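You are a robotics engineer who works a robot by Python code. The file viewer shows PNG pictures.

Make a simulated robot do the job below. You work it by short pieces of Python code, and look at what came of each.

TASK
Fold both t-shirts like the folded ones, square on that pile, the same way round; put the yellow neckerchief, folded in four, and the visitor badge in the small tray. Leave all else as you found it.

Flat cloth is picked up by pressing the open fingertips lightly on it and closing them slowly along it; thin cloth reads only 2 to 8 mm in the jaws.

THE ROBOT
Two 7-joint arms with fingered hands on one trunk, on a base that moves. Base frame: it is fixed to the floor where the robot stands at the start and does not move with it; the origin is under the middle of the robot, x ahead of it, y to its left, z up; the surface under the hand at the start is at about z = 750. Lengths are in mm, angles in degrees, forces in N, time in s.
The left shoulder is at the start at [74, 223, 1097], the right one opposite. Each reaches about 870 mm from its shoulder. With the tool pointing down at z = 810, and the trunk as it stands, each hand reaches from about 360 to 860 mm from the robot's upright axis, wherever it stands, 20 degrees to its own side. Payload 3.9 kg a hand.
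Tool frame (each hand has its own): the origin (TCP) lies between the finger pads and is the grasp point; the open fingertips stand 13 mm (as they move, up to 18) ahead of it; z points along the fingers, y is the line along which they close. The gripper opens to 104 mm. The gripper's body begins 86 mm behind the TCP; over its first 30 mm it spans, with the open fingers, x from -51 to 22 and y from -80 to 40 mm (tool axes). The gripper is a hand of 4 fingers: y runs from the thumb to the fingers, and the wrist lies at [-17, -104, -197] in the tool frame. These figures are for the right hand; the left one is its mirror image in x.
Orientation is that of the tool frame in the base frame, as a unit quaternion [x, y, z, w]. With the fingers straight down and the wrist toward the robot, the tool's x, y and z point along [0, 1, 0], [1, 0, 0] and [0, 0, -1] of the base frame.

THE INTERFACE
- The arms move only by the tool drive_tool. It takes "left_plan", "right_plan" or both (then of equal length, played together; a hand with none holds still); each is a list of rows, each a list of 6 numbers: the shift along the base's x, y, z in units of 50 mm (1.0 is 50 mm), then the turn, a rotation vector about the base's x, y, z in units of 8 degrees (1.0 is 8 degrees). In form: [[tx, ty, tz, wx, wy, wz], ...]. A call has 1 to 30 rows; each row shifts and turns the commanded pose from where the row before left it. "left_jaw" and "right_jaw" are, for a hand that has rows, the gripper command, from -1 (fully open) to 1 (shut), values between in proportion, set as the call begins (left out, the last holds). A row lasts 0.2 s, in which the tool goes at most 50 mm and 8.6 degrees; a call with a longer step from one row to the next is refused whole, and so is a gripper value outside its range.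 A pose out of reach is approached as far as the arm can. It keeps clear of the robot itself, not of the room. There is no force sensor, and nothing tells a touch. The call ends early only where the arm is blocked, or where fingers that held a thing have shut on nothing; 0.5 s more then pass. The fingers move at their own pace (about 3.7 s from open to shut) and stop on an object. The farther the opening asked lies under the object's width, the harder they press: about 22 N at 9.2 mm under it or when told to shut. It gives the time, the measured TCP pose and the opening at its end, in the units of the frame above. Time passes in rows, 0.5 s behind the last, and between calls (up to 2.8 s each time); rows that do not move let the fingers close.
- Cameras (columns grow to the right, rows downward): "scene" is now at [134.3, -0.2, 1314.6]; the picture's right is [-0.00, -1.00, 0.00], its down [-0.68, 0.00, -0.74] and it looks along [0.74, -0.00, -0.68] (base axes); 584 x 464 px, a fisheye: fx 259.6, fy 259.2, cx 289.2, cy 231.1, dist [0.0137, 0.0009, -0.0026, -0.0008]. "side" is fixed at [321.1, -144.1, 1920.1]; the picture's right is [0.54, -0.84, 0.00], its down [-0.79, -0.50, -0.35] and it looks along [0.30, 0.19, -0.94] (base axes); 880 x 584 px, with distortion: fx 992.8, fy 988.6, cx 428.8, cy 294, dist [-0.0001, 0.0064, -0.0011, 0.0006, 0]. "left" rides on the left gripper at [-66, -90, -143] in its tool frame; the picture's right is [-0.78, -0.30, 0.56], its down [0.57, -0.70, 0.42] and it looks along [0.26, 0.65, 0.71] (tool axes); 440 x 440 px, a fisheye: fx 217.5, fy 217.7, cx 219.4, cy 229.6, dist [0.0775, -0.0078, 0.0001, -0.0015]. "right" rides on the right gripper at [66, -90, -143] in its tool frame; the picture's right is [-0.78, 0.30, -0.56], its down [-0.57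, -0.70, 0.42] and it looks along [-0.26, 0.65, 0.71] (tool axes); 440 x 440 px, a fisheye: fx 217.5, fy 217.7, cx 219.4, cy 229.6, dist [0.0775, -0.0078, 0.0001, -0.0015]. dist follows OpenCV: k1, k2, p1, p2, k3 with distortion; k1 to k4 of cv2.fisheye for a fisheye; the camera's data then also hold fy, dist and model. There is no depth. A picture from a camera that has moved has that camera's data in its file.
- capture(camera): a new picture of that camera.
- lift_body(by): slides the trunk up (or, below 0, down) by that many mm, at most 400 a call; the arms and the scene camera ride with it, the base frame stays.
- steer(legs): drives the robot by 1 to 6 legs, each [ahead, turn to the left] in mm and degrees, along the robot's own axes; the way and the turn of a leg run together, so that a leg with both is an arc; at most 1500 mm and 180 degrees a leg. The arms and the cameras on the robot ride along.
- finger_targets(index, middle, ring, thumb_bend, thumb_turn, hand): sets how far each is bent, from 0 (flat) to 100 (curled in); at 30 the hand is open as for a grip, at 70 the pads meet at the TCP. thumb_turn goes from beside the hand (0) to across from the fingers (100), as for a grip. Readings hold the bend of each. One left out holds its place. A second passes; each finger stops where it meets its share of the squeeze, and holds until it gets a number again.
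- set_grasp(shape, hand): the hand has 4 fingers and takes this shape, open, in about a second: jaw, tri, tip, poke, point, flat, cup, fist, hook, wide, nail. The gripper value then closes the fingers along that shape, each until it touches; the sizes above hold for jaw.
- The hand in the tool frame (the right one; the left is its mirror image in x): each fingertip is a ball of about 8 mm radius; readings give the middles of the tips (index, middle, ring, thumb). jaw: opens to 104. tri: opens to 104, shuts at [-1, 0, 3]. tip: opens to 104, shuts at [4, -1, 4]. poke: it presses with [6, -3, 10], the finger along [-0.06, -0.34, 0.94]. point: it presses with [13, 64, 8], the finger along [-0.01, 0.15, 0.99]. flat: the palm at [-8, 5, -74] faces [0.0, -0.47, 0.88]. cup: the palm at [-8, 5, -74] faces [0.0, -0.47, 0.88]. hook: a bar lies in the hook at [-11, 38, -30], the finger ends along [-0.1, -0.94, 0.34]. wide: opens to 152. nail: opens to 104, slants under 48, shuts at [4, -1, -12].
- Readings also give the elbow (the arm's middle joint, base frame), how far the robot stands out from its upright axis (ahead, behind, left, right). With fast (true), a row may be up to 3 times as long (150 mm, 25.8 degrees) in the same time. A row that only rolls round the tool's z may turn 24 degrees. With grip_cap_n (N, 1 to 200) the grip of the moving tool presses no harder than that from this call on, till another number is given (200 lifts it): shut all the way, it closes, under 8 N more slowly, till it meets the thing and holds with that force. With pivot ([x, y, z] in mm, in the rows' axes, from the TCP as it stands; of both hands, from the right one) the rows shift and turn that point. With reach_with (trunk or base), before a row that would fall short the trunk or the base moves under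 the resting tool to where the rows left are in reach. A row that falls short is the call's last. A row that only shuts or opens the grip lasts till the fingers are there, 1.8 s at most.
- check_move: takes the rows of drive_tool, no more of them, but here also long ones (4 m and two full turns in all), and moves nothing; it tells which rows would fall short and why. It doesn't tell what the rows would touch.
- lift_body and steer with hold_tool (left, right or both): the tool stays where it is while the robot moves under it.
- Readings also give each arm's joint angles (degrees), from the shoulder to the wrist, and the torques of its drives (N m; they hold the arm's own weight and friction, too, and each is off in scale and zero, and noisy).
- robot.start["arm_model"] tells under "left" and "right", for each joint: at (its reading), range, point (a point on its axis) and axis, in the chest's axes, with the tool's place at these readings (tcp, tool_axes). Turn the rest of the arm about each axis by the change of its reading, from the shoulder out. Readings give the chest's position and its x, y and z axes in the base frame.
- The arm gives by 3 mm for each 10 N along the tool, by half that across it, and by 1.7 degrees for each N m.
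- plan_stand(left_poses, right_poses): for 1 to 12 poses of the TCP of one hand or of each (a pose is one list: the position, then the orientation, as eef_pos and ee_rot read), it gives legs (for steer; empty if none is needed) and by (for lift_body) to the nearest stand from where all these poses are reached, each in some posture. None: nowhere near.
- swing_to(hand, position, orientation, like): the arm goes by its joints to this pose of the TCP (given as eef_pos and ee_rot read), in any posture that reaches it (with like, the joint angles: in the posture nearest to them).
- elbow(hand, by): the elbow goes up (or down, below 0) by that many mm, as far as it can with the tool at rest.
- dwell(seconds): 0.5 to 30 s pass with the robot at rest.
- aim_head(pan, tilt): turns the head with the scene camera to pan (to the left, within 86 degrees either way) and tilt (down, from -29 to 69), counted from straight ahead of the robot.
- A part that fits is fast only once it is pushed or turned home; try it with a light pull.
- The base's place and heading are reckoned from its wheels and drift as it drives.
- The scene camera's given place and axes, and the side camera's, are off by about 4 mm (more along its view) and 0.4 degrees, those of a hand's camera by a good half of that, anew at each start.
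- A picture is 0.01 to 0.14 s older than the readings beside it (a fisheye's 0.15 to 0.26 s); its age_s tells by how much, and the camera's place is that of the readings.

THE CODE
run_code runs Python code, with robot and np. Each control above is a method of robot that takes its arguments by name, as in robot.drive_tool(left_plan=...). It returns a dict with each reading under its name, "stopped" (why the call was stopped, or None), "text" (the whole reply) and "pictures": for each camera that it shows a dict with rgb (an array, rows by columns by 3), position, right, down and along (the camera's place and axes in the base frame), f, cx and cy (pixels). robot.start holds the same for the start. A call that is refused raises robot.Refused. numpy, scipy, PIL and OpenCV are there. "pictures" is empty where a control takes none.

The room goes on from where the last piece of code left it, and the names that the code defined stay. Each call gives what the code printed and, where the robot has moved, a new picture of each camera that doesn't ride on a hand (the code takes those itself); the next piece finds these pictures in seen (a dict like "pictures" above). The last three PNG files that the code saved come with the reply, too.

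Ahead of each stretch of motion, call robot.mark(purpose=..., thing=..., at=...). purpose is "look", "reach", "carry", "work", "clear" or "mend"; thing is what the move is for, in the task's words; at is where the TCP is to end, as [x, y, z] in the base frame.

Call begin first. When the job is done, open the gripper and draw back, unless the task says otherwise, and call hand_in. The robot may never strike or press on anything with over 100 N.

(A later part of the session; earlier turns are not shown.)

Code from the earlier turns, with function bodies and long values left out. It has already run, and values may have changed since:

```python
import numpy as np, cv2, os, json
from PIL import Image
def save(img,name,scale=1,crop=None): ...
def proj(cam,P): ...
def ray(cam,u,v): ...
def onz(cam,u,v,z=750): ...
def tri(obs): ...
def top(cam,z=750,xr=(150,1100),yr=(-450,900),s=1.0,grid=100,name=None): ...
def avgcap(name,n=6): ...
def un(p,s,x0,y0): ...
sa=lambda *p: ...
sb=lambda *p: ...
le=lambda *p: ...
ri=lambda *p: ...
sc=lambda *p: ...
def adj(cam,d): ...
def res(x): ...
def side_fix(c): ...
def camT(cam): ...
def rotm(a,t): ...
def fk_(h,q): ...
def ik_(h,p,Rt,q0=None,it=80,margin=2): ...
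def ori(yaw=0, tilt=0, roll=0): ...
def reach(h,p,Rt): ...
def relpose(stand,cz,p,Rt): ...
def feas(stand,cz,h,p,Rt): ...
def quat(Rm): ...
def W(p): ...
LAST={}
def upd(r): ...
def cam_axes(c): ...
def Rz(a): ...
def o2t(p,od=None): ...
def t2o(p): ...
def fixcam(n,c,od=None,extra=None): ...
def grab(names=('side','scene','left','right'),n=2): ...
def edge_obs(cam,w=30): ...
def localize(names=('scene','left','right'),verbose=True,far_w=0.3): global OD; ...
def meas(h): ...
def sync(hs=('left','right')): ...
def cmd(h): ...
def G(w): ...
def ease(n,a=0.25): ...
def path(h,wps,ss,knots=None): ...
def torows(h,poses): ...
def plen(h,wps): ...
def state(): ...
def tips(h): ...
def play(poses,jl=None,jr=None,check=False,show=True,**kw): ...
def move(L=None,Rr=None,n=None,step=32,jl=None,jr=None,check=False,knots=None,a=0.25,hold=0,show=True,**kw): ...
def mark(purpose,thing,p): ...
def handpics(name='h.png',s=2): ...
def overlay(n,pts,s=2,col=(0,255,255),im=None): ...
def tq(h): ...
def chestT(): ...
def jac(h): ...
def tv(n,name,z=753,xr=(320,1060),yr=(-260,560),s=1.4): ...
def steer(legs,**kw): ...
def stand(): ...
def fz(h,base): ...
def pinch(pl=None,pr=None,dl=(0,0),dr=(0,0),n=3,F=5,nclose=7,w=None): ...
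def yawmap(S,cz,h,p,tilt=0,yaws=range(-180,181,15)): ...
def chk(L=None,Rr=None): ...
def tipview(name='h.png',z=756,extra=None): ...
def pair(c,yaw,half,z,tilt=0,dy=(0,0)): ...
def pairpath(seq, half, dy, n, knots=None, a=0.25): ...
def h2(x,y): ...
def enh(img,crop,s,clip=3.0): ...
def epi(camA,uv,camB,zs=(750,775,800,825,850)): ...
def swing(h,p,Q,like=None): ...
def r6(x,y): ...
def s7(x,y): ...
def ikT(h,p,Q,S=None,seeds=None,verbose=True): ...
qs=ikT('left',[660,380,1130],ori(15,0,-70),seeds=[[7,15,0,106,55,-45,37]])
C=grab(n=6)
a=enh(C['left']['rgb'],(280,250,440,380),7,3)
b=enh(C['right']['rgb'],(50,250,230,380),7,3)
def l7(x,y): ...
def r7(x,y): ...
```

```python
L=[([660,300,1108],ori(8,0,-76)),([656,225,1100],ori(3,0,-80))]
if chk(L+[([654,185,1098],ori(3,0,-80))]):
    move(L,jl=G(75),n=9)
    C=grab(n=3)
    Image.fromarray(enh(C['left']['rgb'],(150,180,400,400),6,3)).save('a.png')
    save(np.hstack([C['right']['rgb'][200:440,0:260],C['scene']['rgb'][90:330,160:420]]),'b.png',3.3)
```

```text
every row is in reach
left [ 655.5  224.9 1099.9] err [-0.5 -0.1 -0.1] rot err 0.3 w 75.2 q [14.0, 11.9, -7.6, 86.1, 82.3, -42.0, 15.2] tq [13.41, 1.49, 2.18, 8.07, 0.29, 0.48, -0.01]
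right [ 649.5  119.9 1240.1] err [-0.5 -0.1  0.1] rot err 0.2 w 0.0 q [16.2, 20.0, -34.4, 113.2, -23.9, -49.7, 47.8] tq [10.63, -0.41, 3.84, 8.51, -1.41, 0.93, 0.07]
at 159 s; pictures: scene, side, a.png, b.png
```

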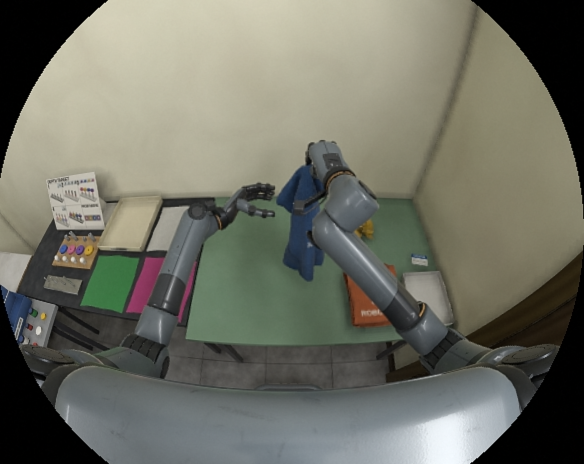

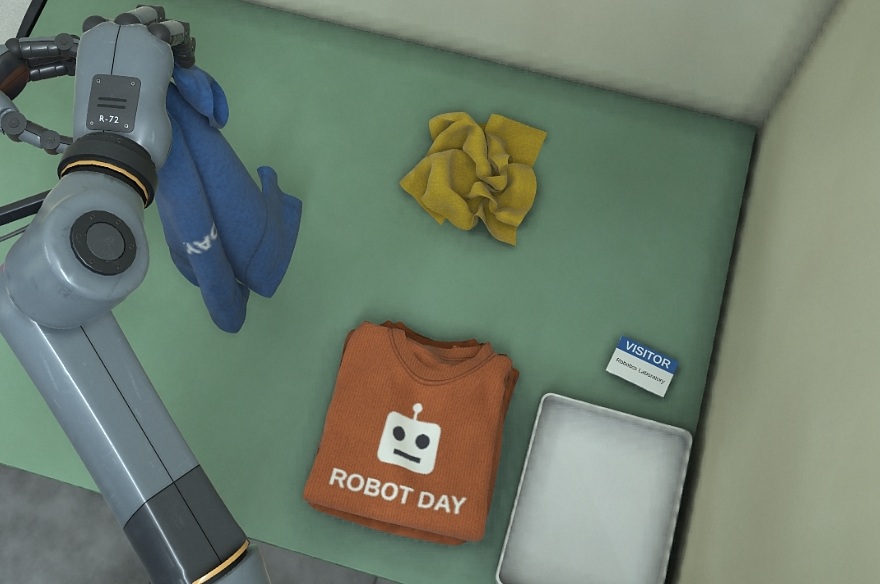

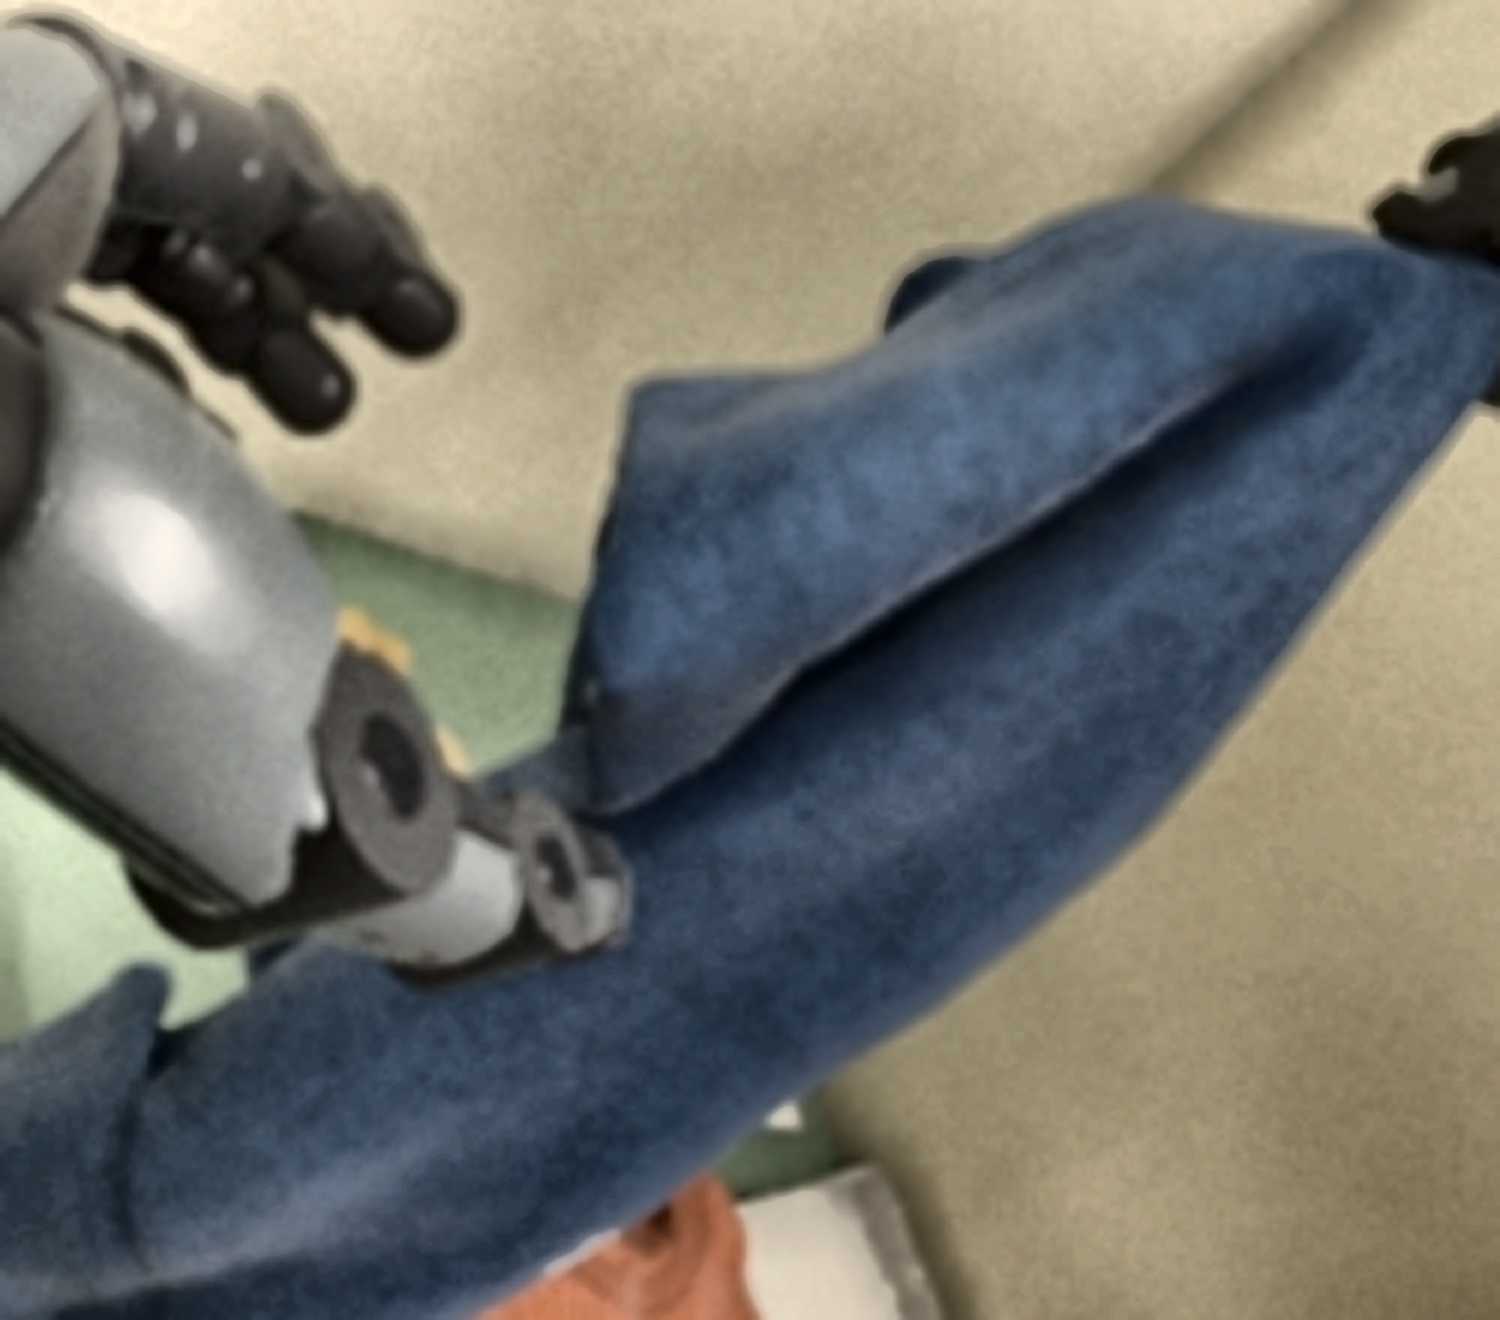

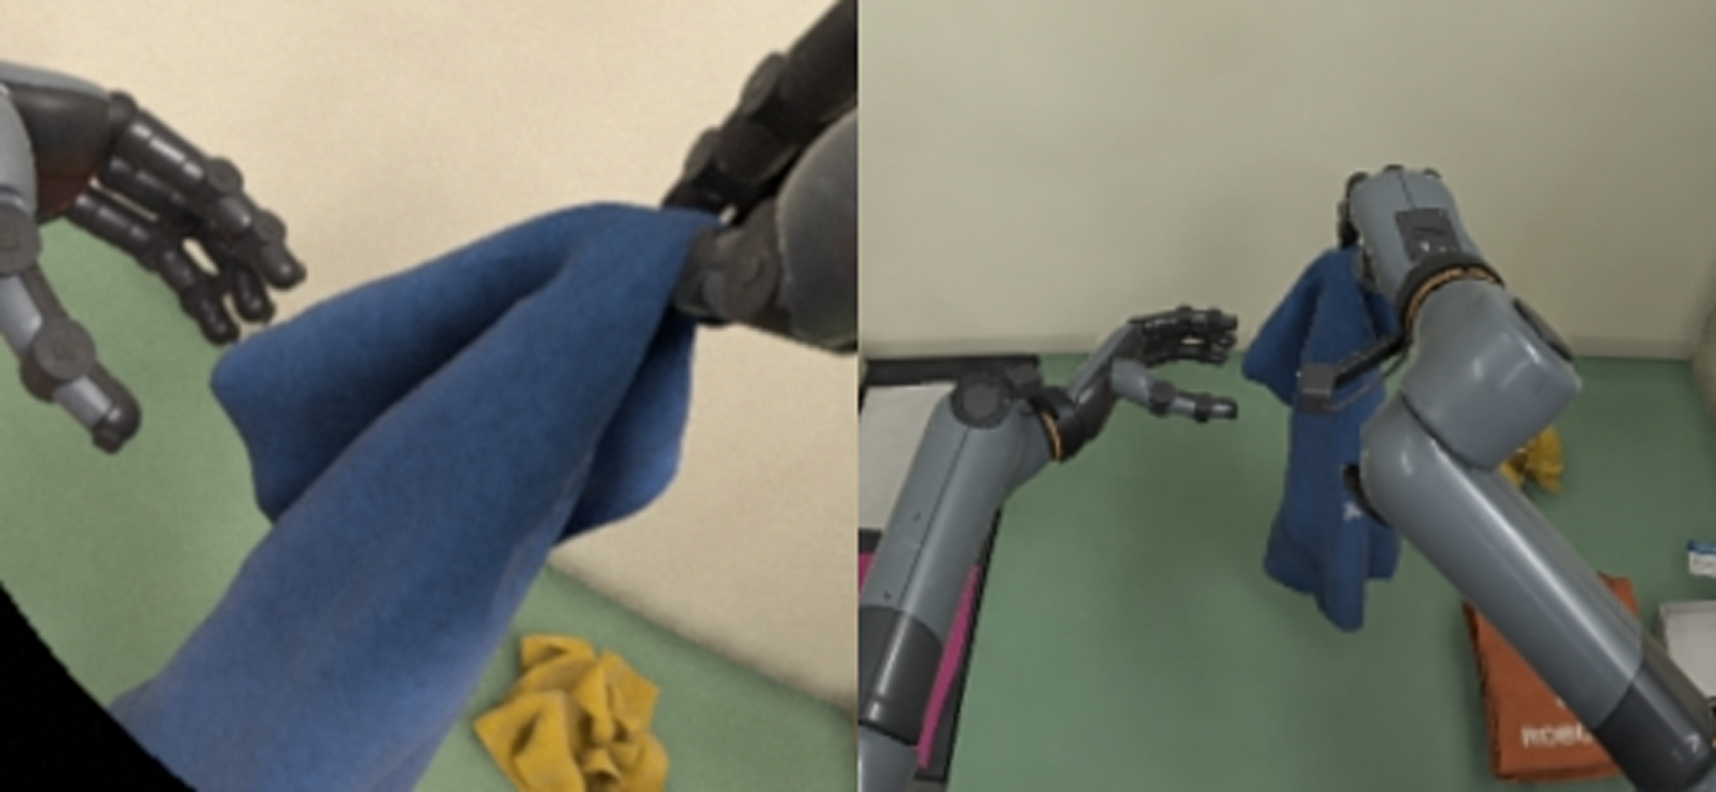

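```python
def l6(x,y): return un((x,y),6,150,180)
def cross_line(P1,P2,uv):
    P1=np.array(P1,float);P2=np.array(P2,float); d=(P2-P1)/np.linalg.norm(P2-P1); w=ray(C['left'],*uv); c=C['left']['position']
    t=np.linalg.lstsq(np.array([d,-w]).T,c-P1,rcond=None)[0]; return P1+t[0]*d,np.linalg.norm(P1+t[0]*d-c-t[1]*w)
print('corner',cross_line([665,240,1148],[749,80,1083],l6(632,385)))
print('hump',cross_line([658,240,1189],[737,80,1154],l6(910,270)))
print('top',cross_line([642,240,1223],[710,80,1211],l6(1150,198)))
print(tips('left'))
```

```text
corner (array([ 694.38,  184.04, 1125.27]), np.float64(7.6653210774147285))
hump (array([ 714.7 ,  125.17, 1163.88]), np.float64(5.026726738460212))
top (array([ 700.68,  101.92, 1212.64]), np.float64(8.83186800048019))
[[ 699.49  221.32 1110.09]
 [ 700.35  225.76 1088.74]
 [ 700.16  232.74 1067.14]
 [ 609.58  219.05 1099.11]]
at 159 s; pictures: none, as the robot has not moved
```

```python
move([([667,186,1110],ori(3,0,-80))],n=4,jl=G(85),show=False)
move([([667,184,1110],None)],n=3,hold=14,jl=1); print(LAST['left_fingertips'])
mark('work','spread the blue t-shirt',[660,330,1240])
L=[([665,240,1160],ori(3,5,-65)),([655,310,1240],ori(0,20,-35))]
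if chk(L):
    move(L,n=10)
    C=grab(n=2); handpics('h1.png'); save(C['scene']['rgb'],'b.png',5,(190,90,420,300))
```

```text
left [ 667.3  183.9 1109.4] err [ 0.3 -0.1 -0.6] rot err 0.3 w 0.0 q [17.5, 11.9, -13.9, 84.7, 79.6, -35.8, 20.2] tq [13.91, 1.12, 2.62, 8.01, 0.2, 0.48, -0.04]
right [ 649.8  120.3 1240.2] err [-0.2  0.3  0.2] rot err 0.2 w 0.0 q [16.2, 20.0, -34.3, 113.1, -23.9, -49.7, 47.8] tq [10.42, -0.89, 4.13, 8.36, -1.41, 0.87, 0.1]
[[-6.5, 4.4, 4.2], [10.0, 2.0, 5.4], [29.2, 0.3, -0.1], [1.2, -11.0, 3.3]]
every row is in reach
left [ 654.2  305.3 1239. ] err [-0.8 -4.7 -1. ] rot err 0.3 w 0.0 q [17.3, 31.7, -15.0, 116.0, 35.4, -53.4, 41.1] tq [11.71, 8.16, 10.13, 3.9, -2.91, 0.29, -0.18]
right [ 648.6  125.8 1241.3] err [-1.4  5.8  1.3] rot err 0.8 w 0.0 q [16.4, 19.8, -34.7, 113.1, -23.8, -49.4, 48.0] tq [7.82, 2.73, 8.87, 6.34, -2.62, -1.42, -0.39]
at 171 s; pictures: scene, side, h1.png, b.png
```

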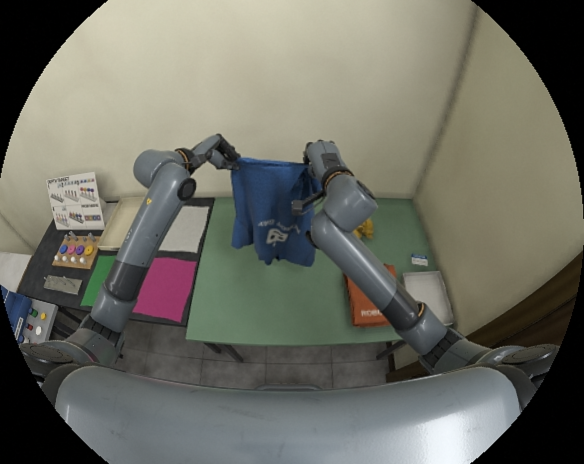

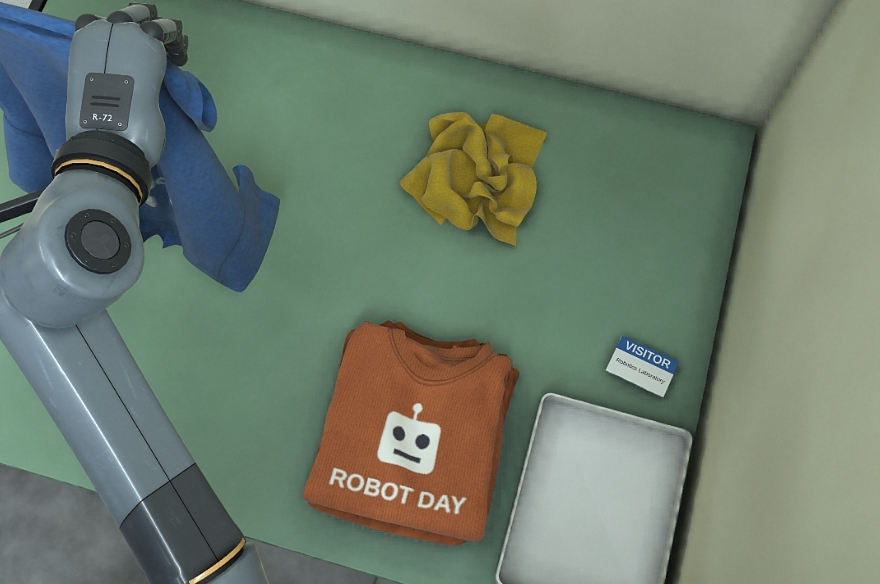

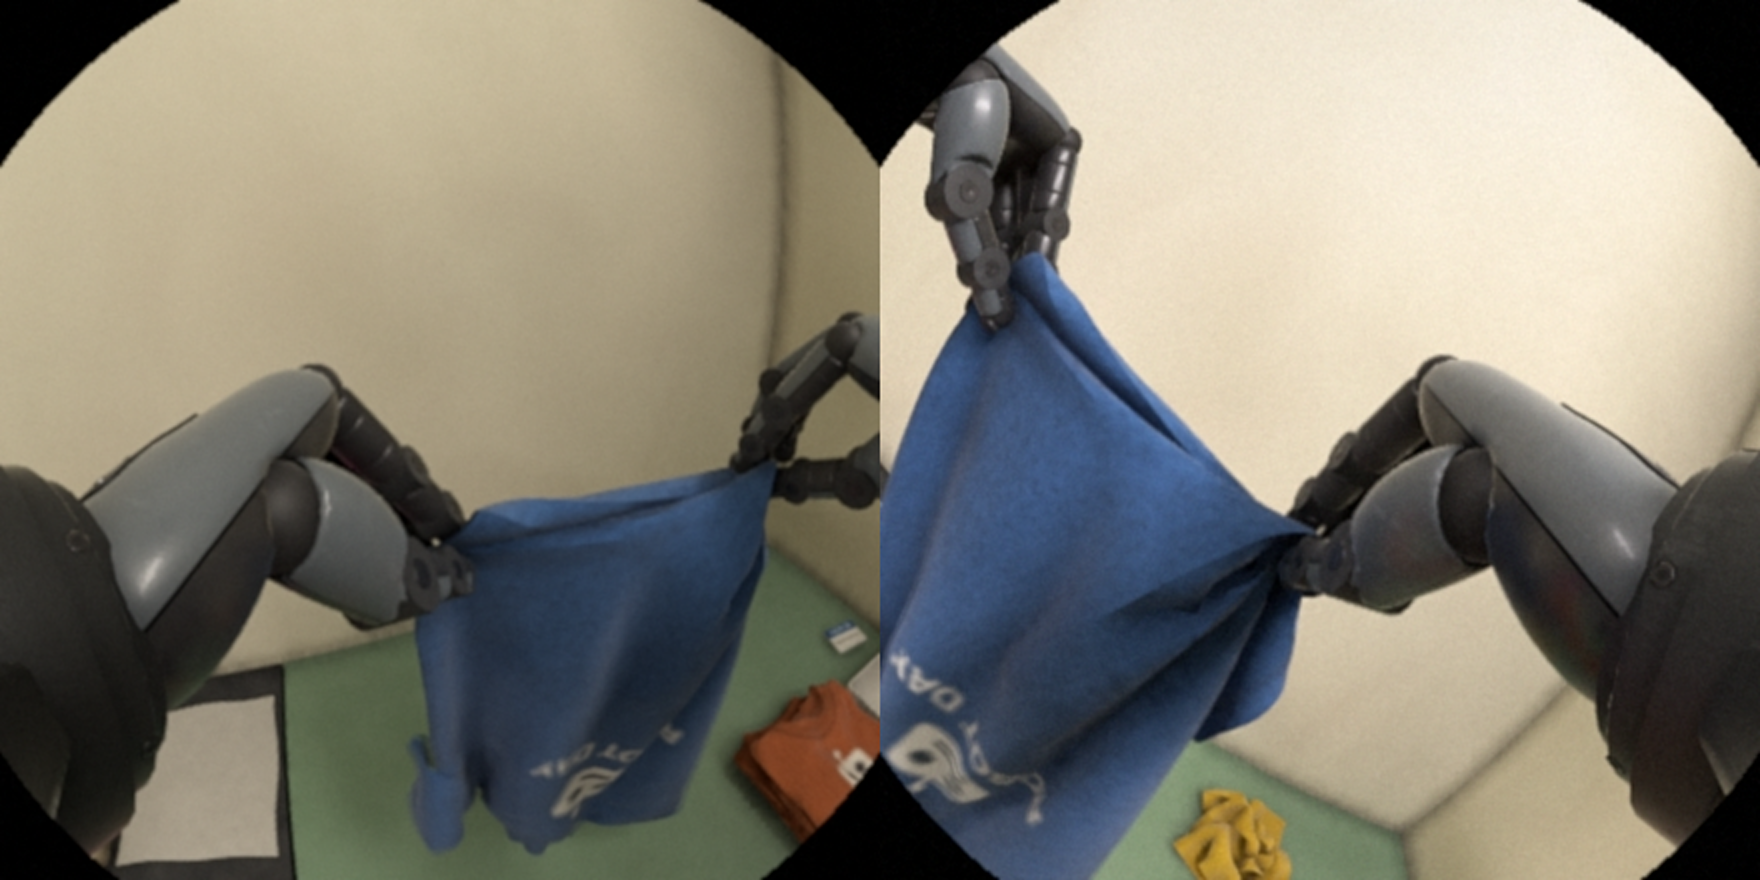

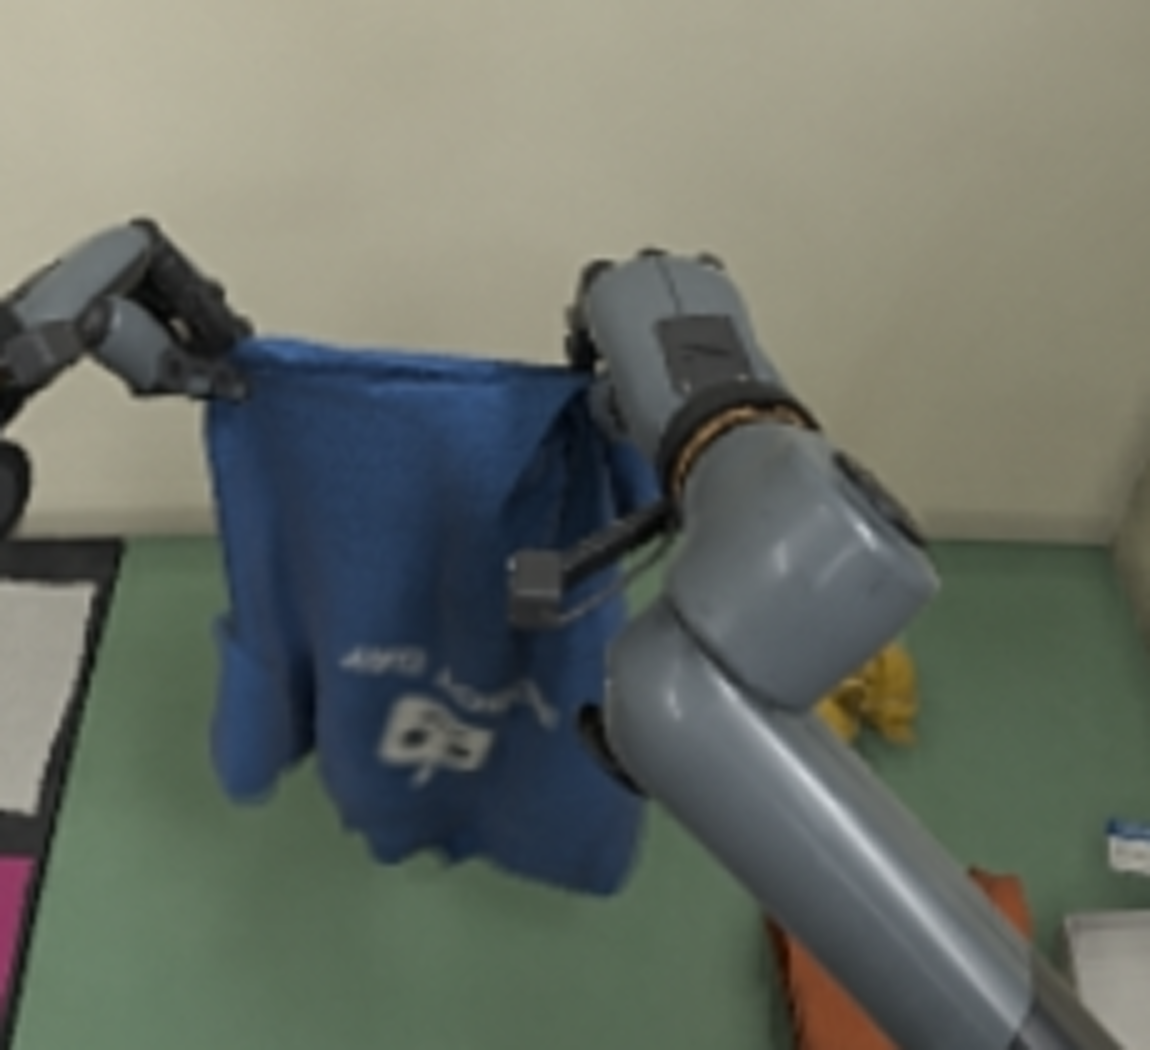

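```python
L=[([700,320,1245],ori(0,25,-32)),([850,385,1235],ori(0,45,-25)),([845,392,1190],ori(0,42,-25)),([690,410,1020],ori(0,30,-20)),([540,425,870],ori(0,22,-15)),([455,432,795],ori(0,18,-10))]
Rr=[([700,158,1245],ori(10,42)),([850,223,1235],ori(14,50)),([845,230,1190],ori(14,48)),([690,248,1020],ori(14,35)),([540,263,870],ori(14,25)),([455,270,795],ori(14,20))]
kn=[0,70,240,290,520,730,850]
r=move(L,Rr,n=30,knots=kn,check=True)
if 'every row' in r['text']:
    move(L,Rr,n=30,knots=kn,a=0.2)
    C=grab(n=3); handpics('h1.png'); tv('side','a.png',z=757); tv('scene','b.png',z=757)
```

```text
every row is in reach
left fingertips at the last pose, as now bent (base frame): [[315.0, 533.0, 793.0], [308.0, 549.0, 790.0], [302.0, 567.0, 791.0], [299.0, 536.0, 789.0]]
right fingertips at the last pose, as now bent (base frame): [[357.0, 393.0, 793.0], [366.0, 378.0, 792.0], [369.0, 359.0, 795.0], [348.0, 379.0, 788.0]]
left [454.4 431.8 794.2] err [-0.6 -0.2 -0.8] rot err 0.3 w 0.0 q [-18.8, 14.2, -16.4, 80.0, 15.9, -2.8, 5.6] tq [3.68, 3.08, 2.76, 6.17, -0.88, 1.07, -0.1]
right [454.3 270.8 795.8] err [-0.7  0.8  0.8] rot err 0.3 w 0.0 q [8.6, 0.6, -63.3, 45.9, -77.5, -36.6, 115.8] tq [5.31, -5.3, 1.23, 6.42, -0.46, -0.63, -0.09]
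at 181 s; pictures: scene, side, h1.png, a.png, b.png
```

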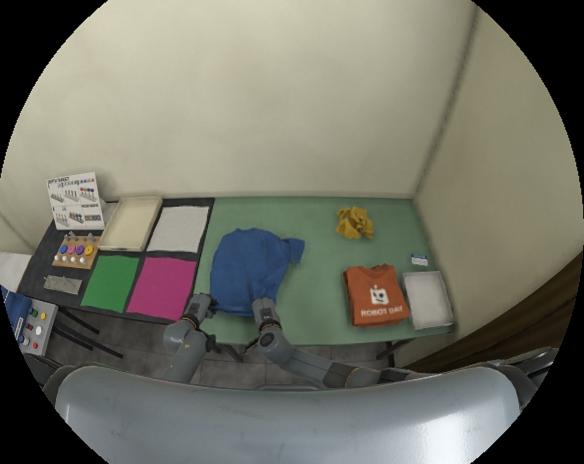

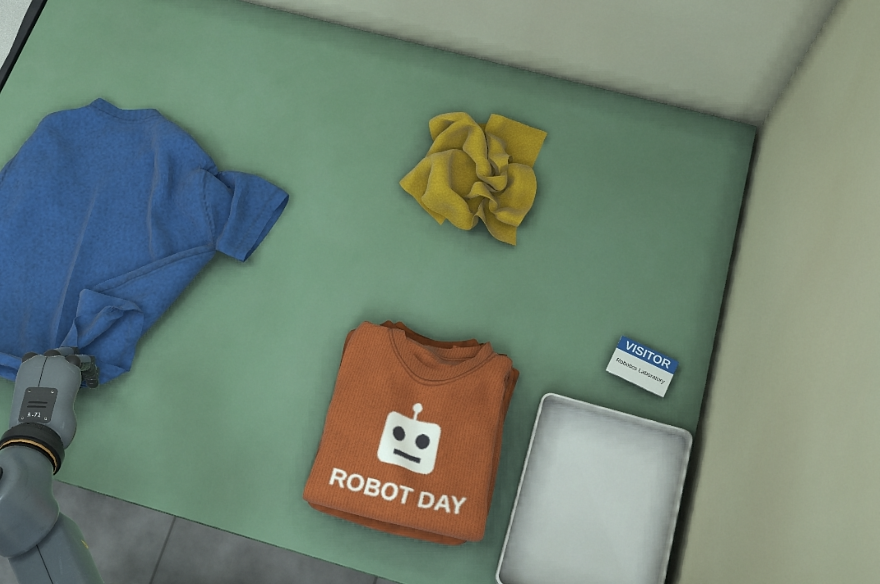

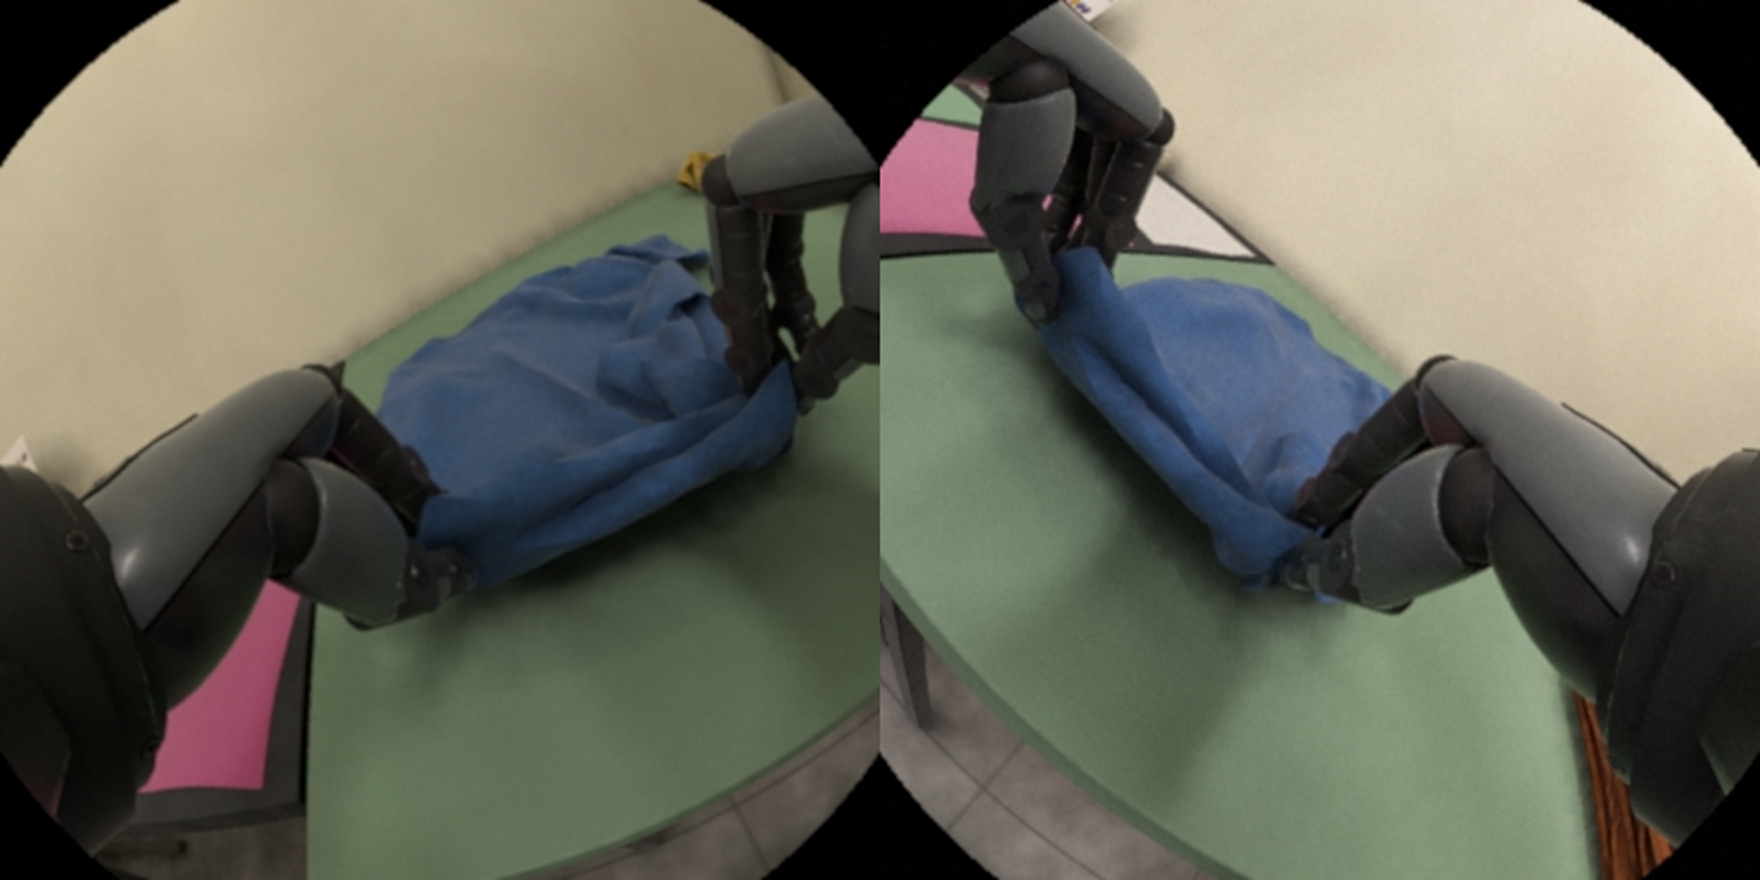

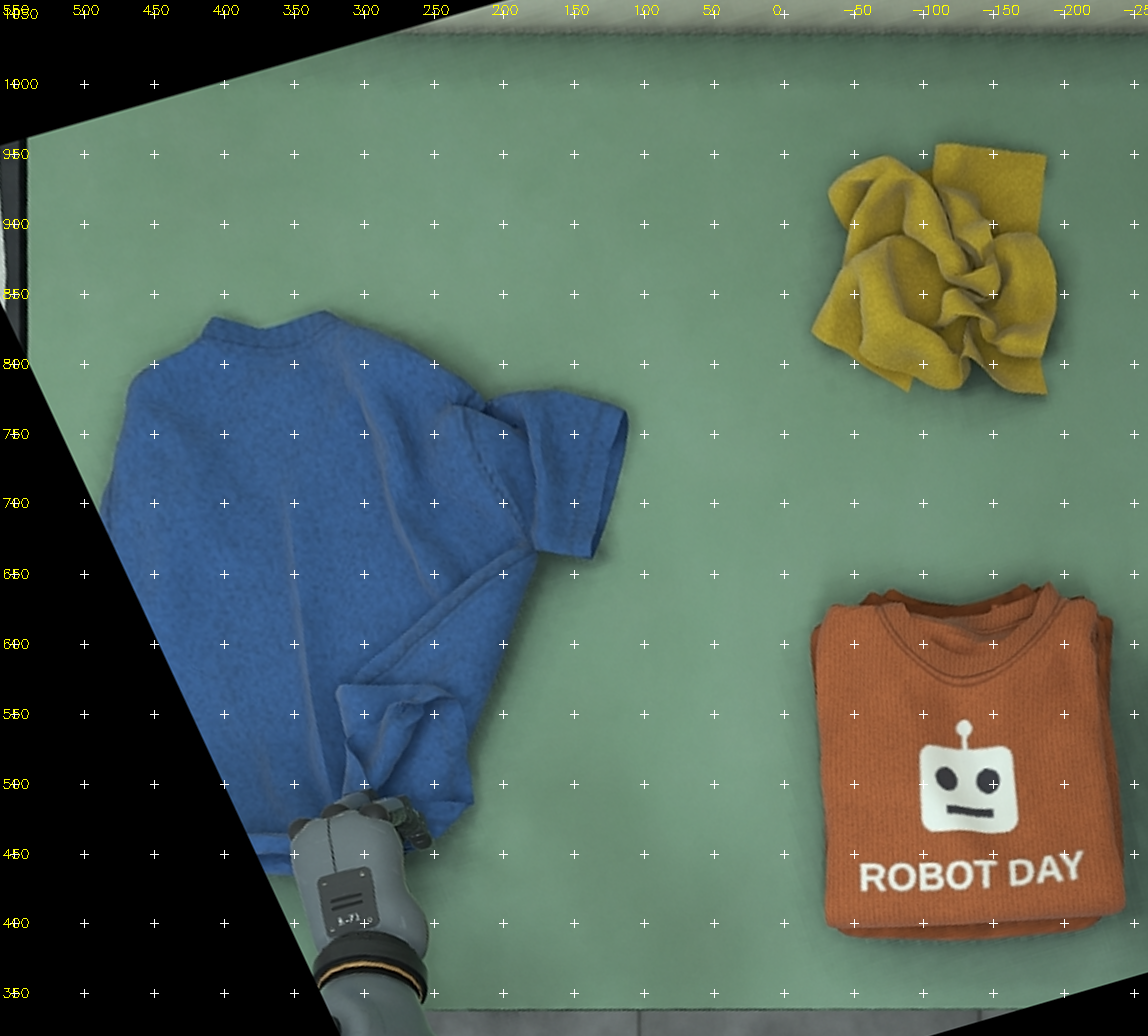

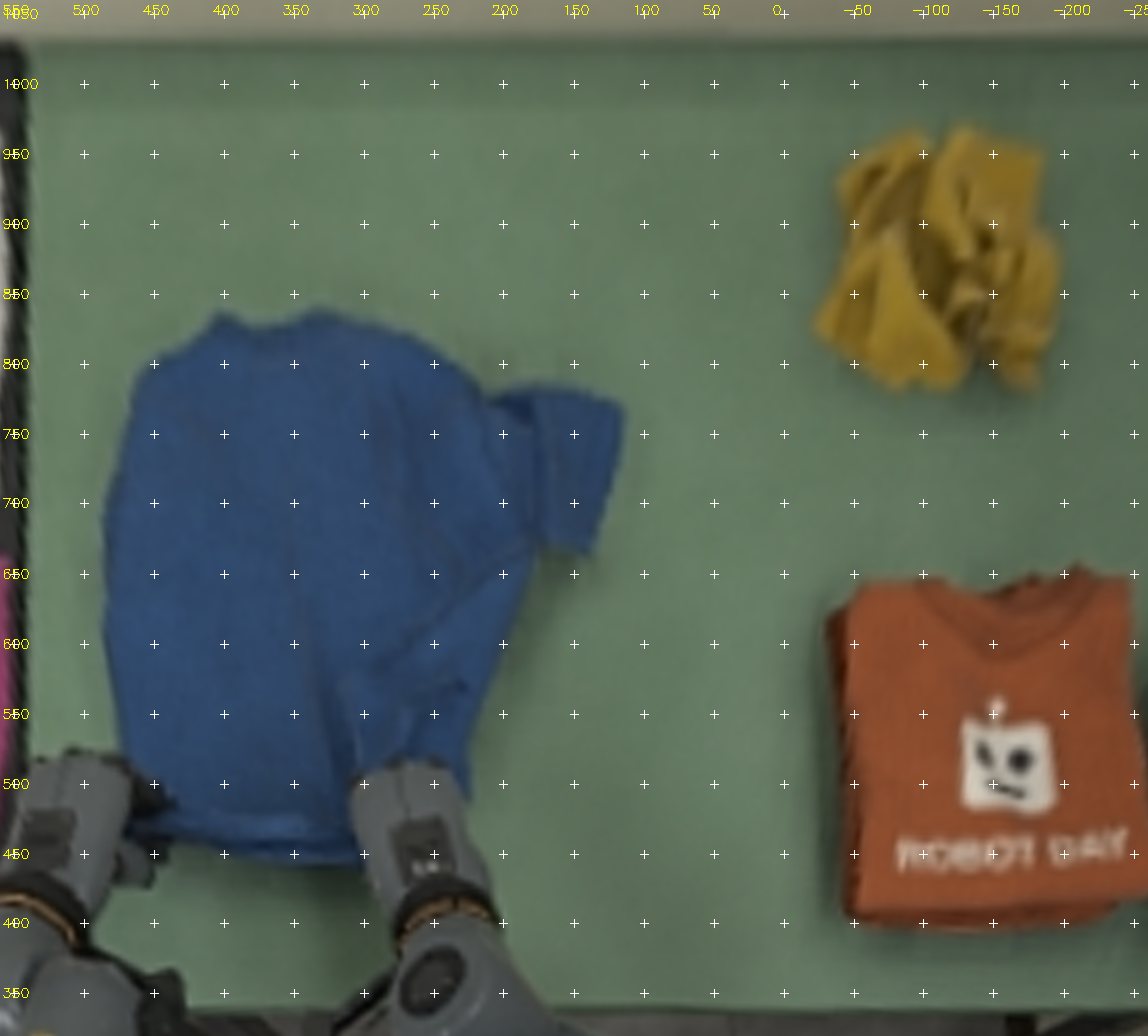

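```python
mark('reach','the blue t-shirt, right hem corner',[550,290,790])
Rr=[([450,268,797],ori(14,20)),([432,255,825],ori(14,16)),([440,190,880],ori(25,5))]
if chk(None,Rr):
    move(None,Rr,n=14,knots=[0,5,9,14],a=0.1,jr=G(40))
    C=grab(n=6)
    Image.fromarray(enh(C['side']['rgb'],(0,220,220,420),6,3)).save('a.png')
    Image.fromarray(enh(C['right']['rgb'],(0,60,300,340),5,2.5)).save('b.png'); tv('side','c.png',z=762,xr=(380,700),yr=(150,450),s=3.5)
```

```text
every row is in reach
left [454.9 431.8 794.6] err [-0.1 -0.2 -0.4] rot err 0.2 w 0.0 q [-18.8, 14.2, -16.4, 80.1, 15.8, -2.9, 5.7] tq [3.45, 1.9, 1.8, 6.3, -0.71, 0.98, 0.02]
right [439.6 189.6 880.3] err [-0.4 -0.4  0.3] rot err 0.1 w 40.0 q [1.7, 21.7, -59.6, 93.4, -20.2, -43.6, 51.4] tq [5.08, -3.1, 2.03, 8.19, -1.3, 0.5, 0.06]
at 185 s; pictures: scene, side, a.png, b.png, c.png
```

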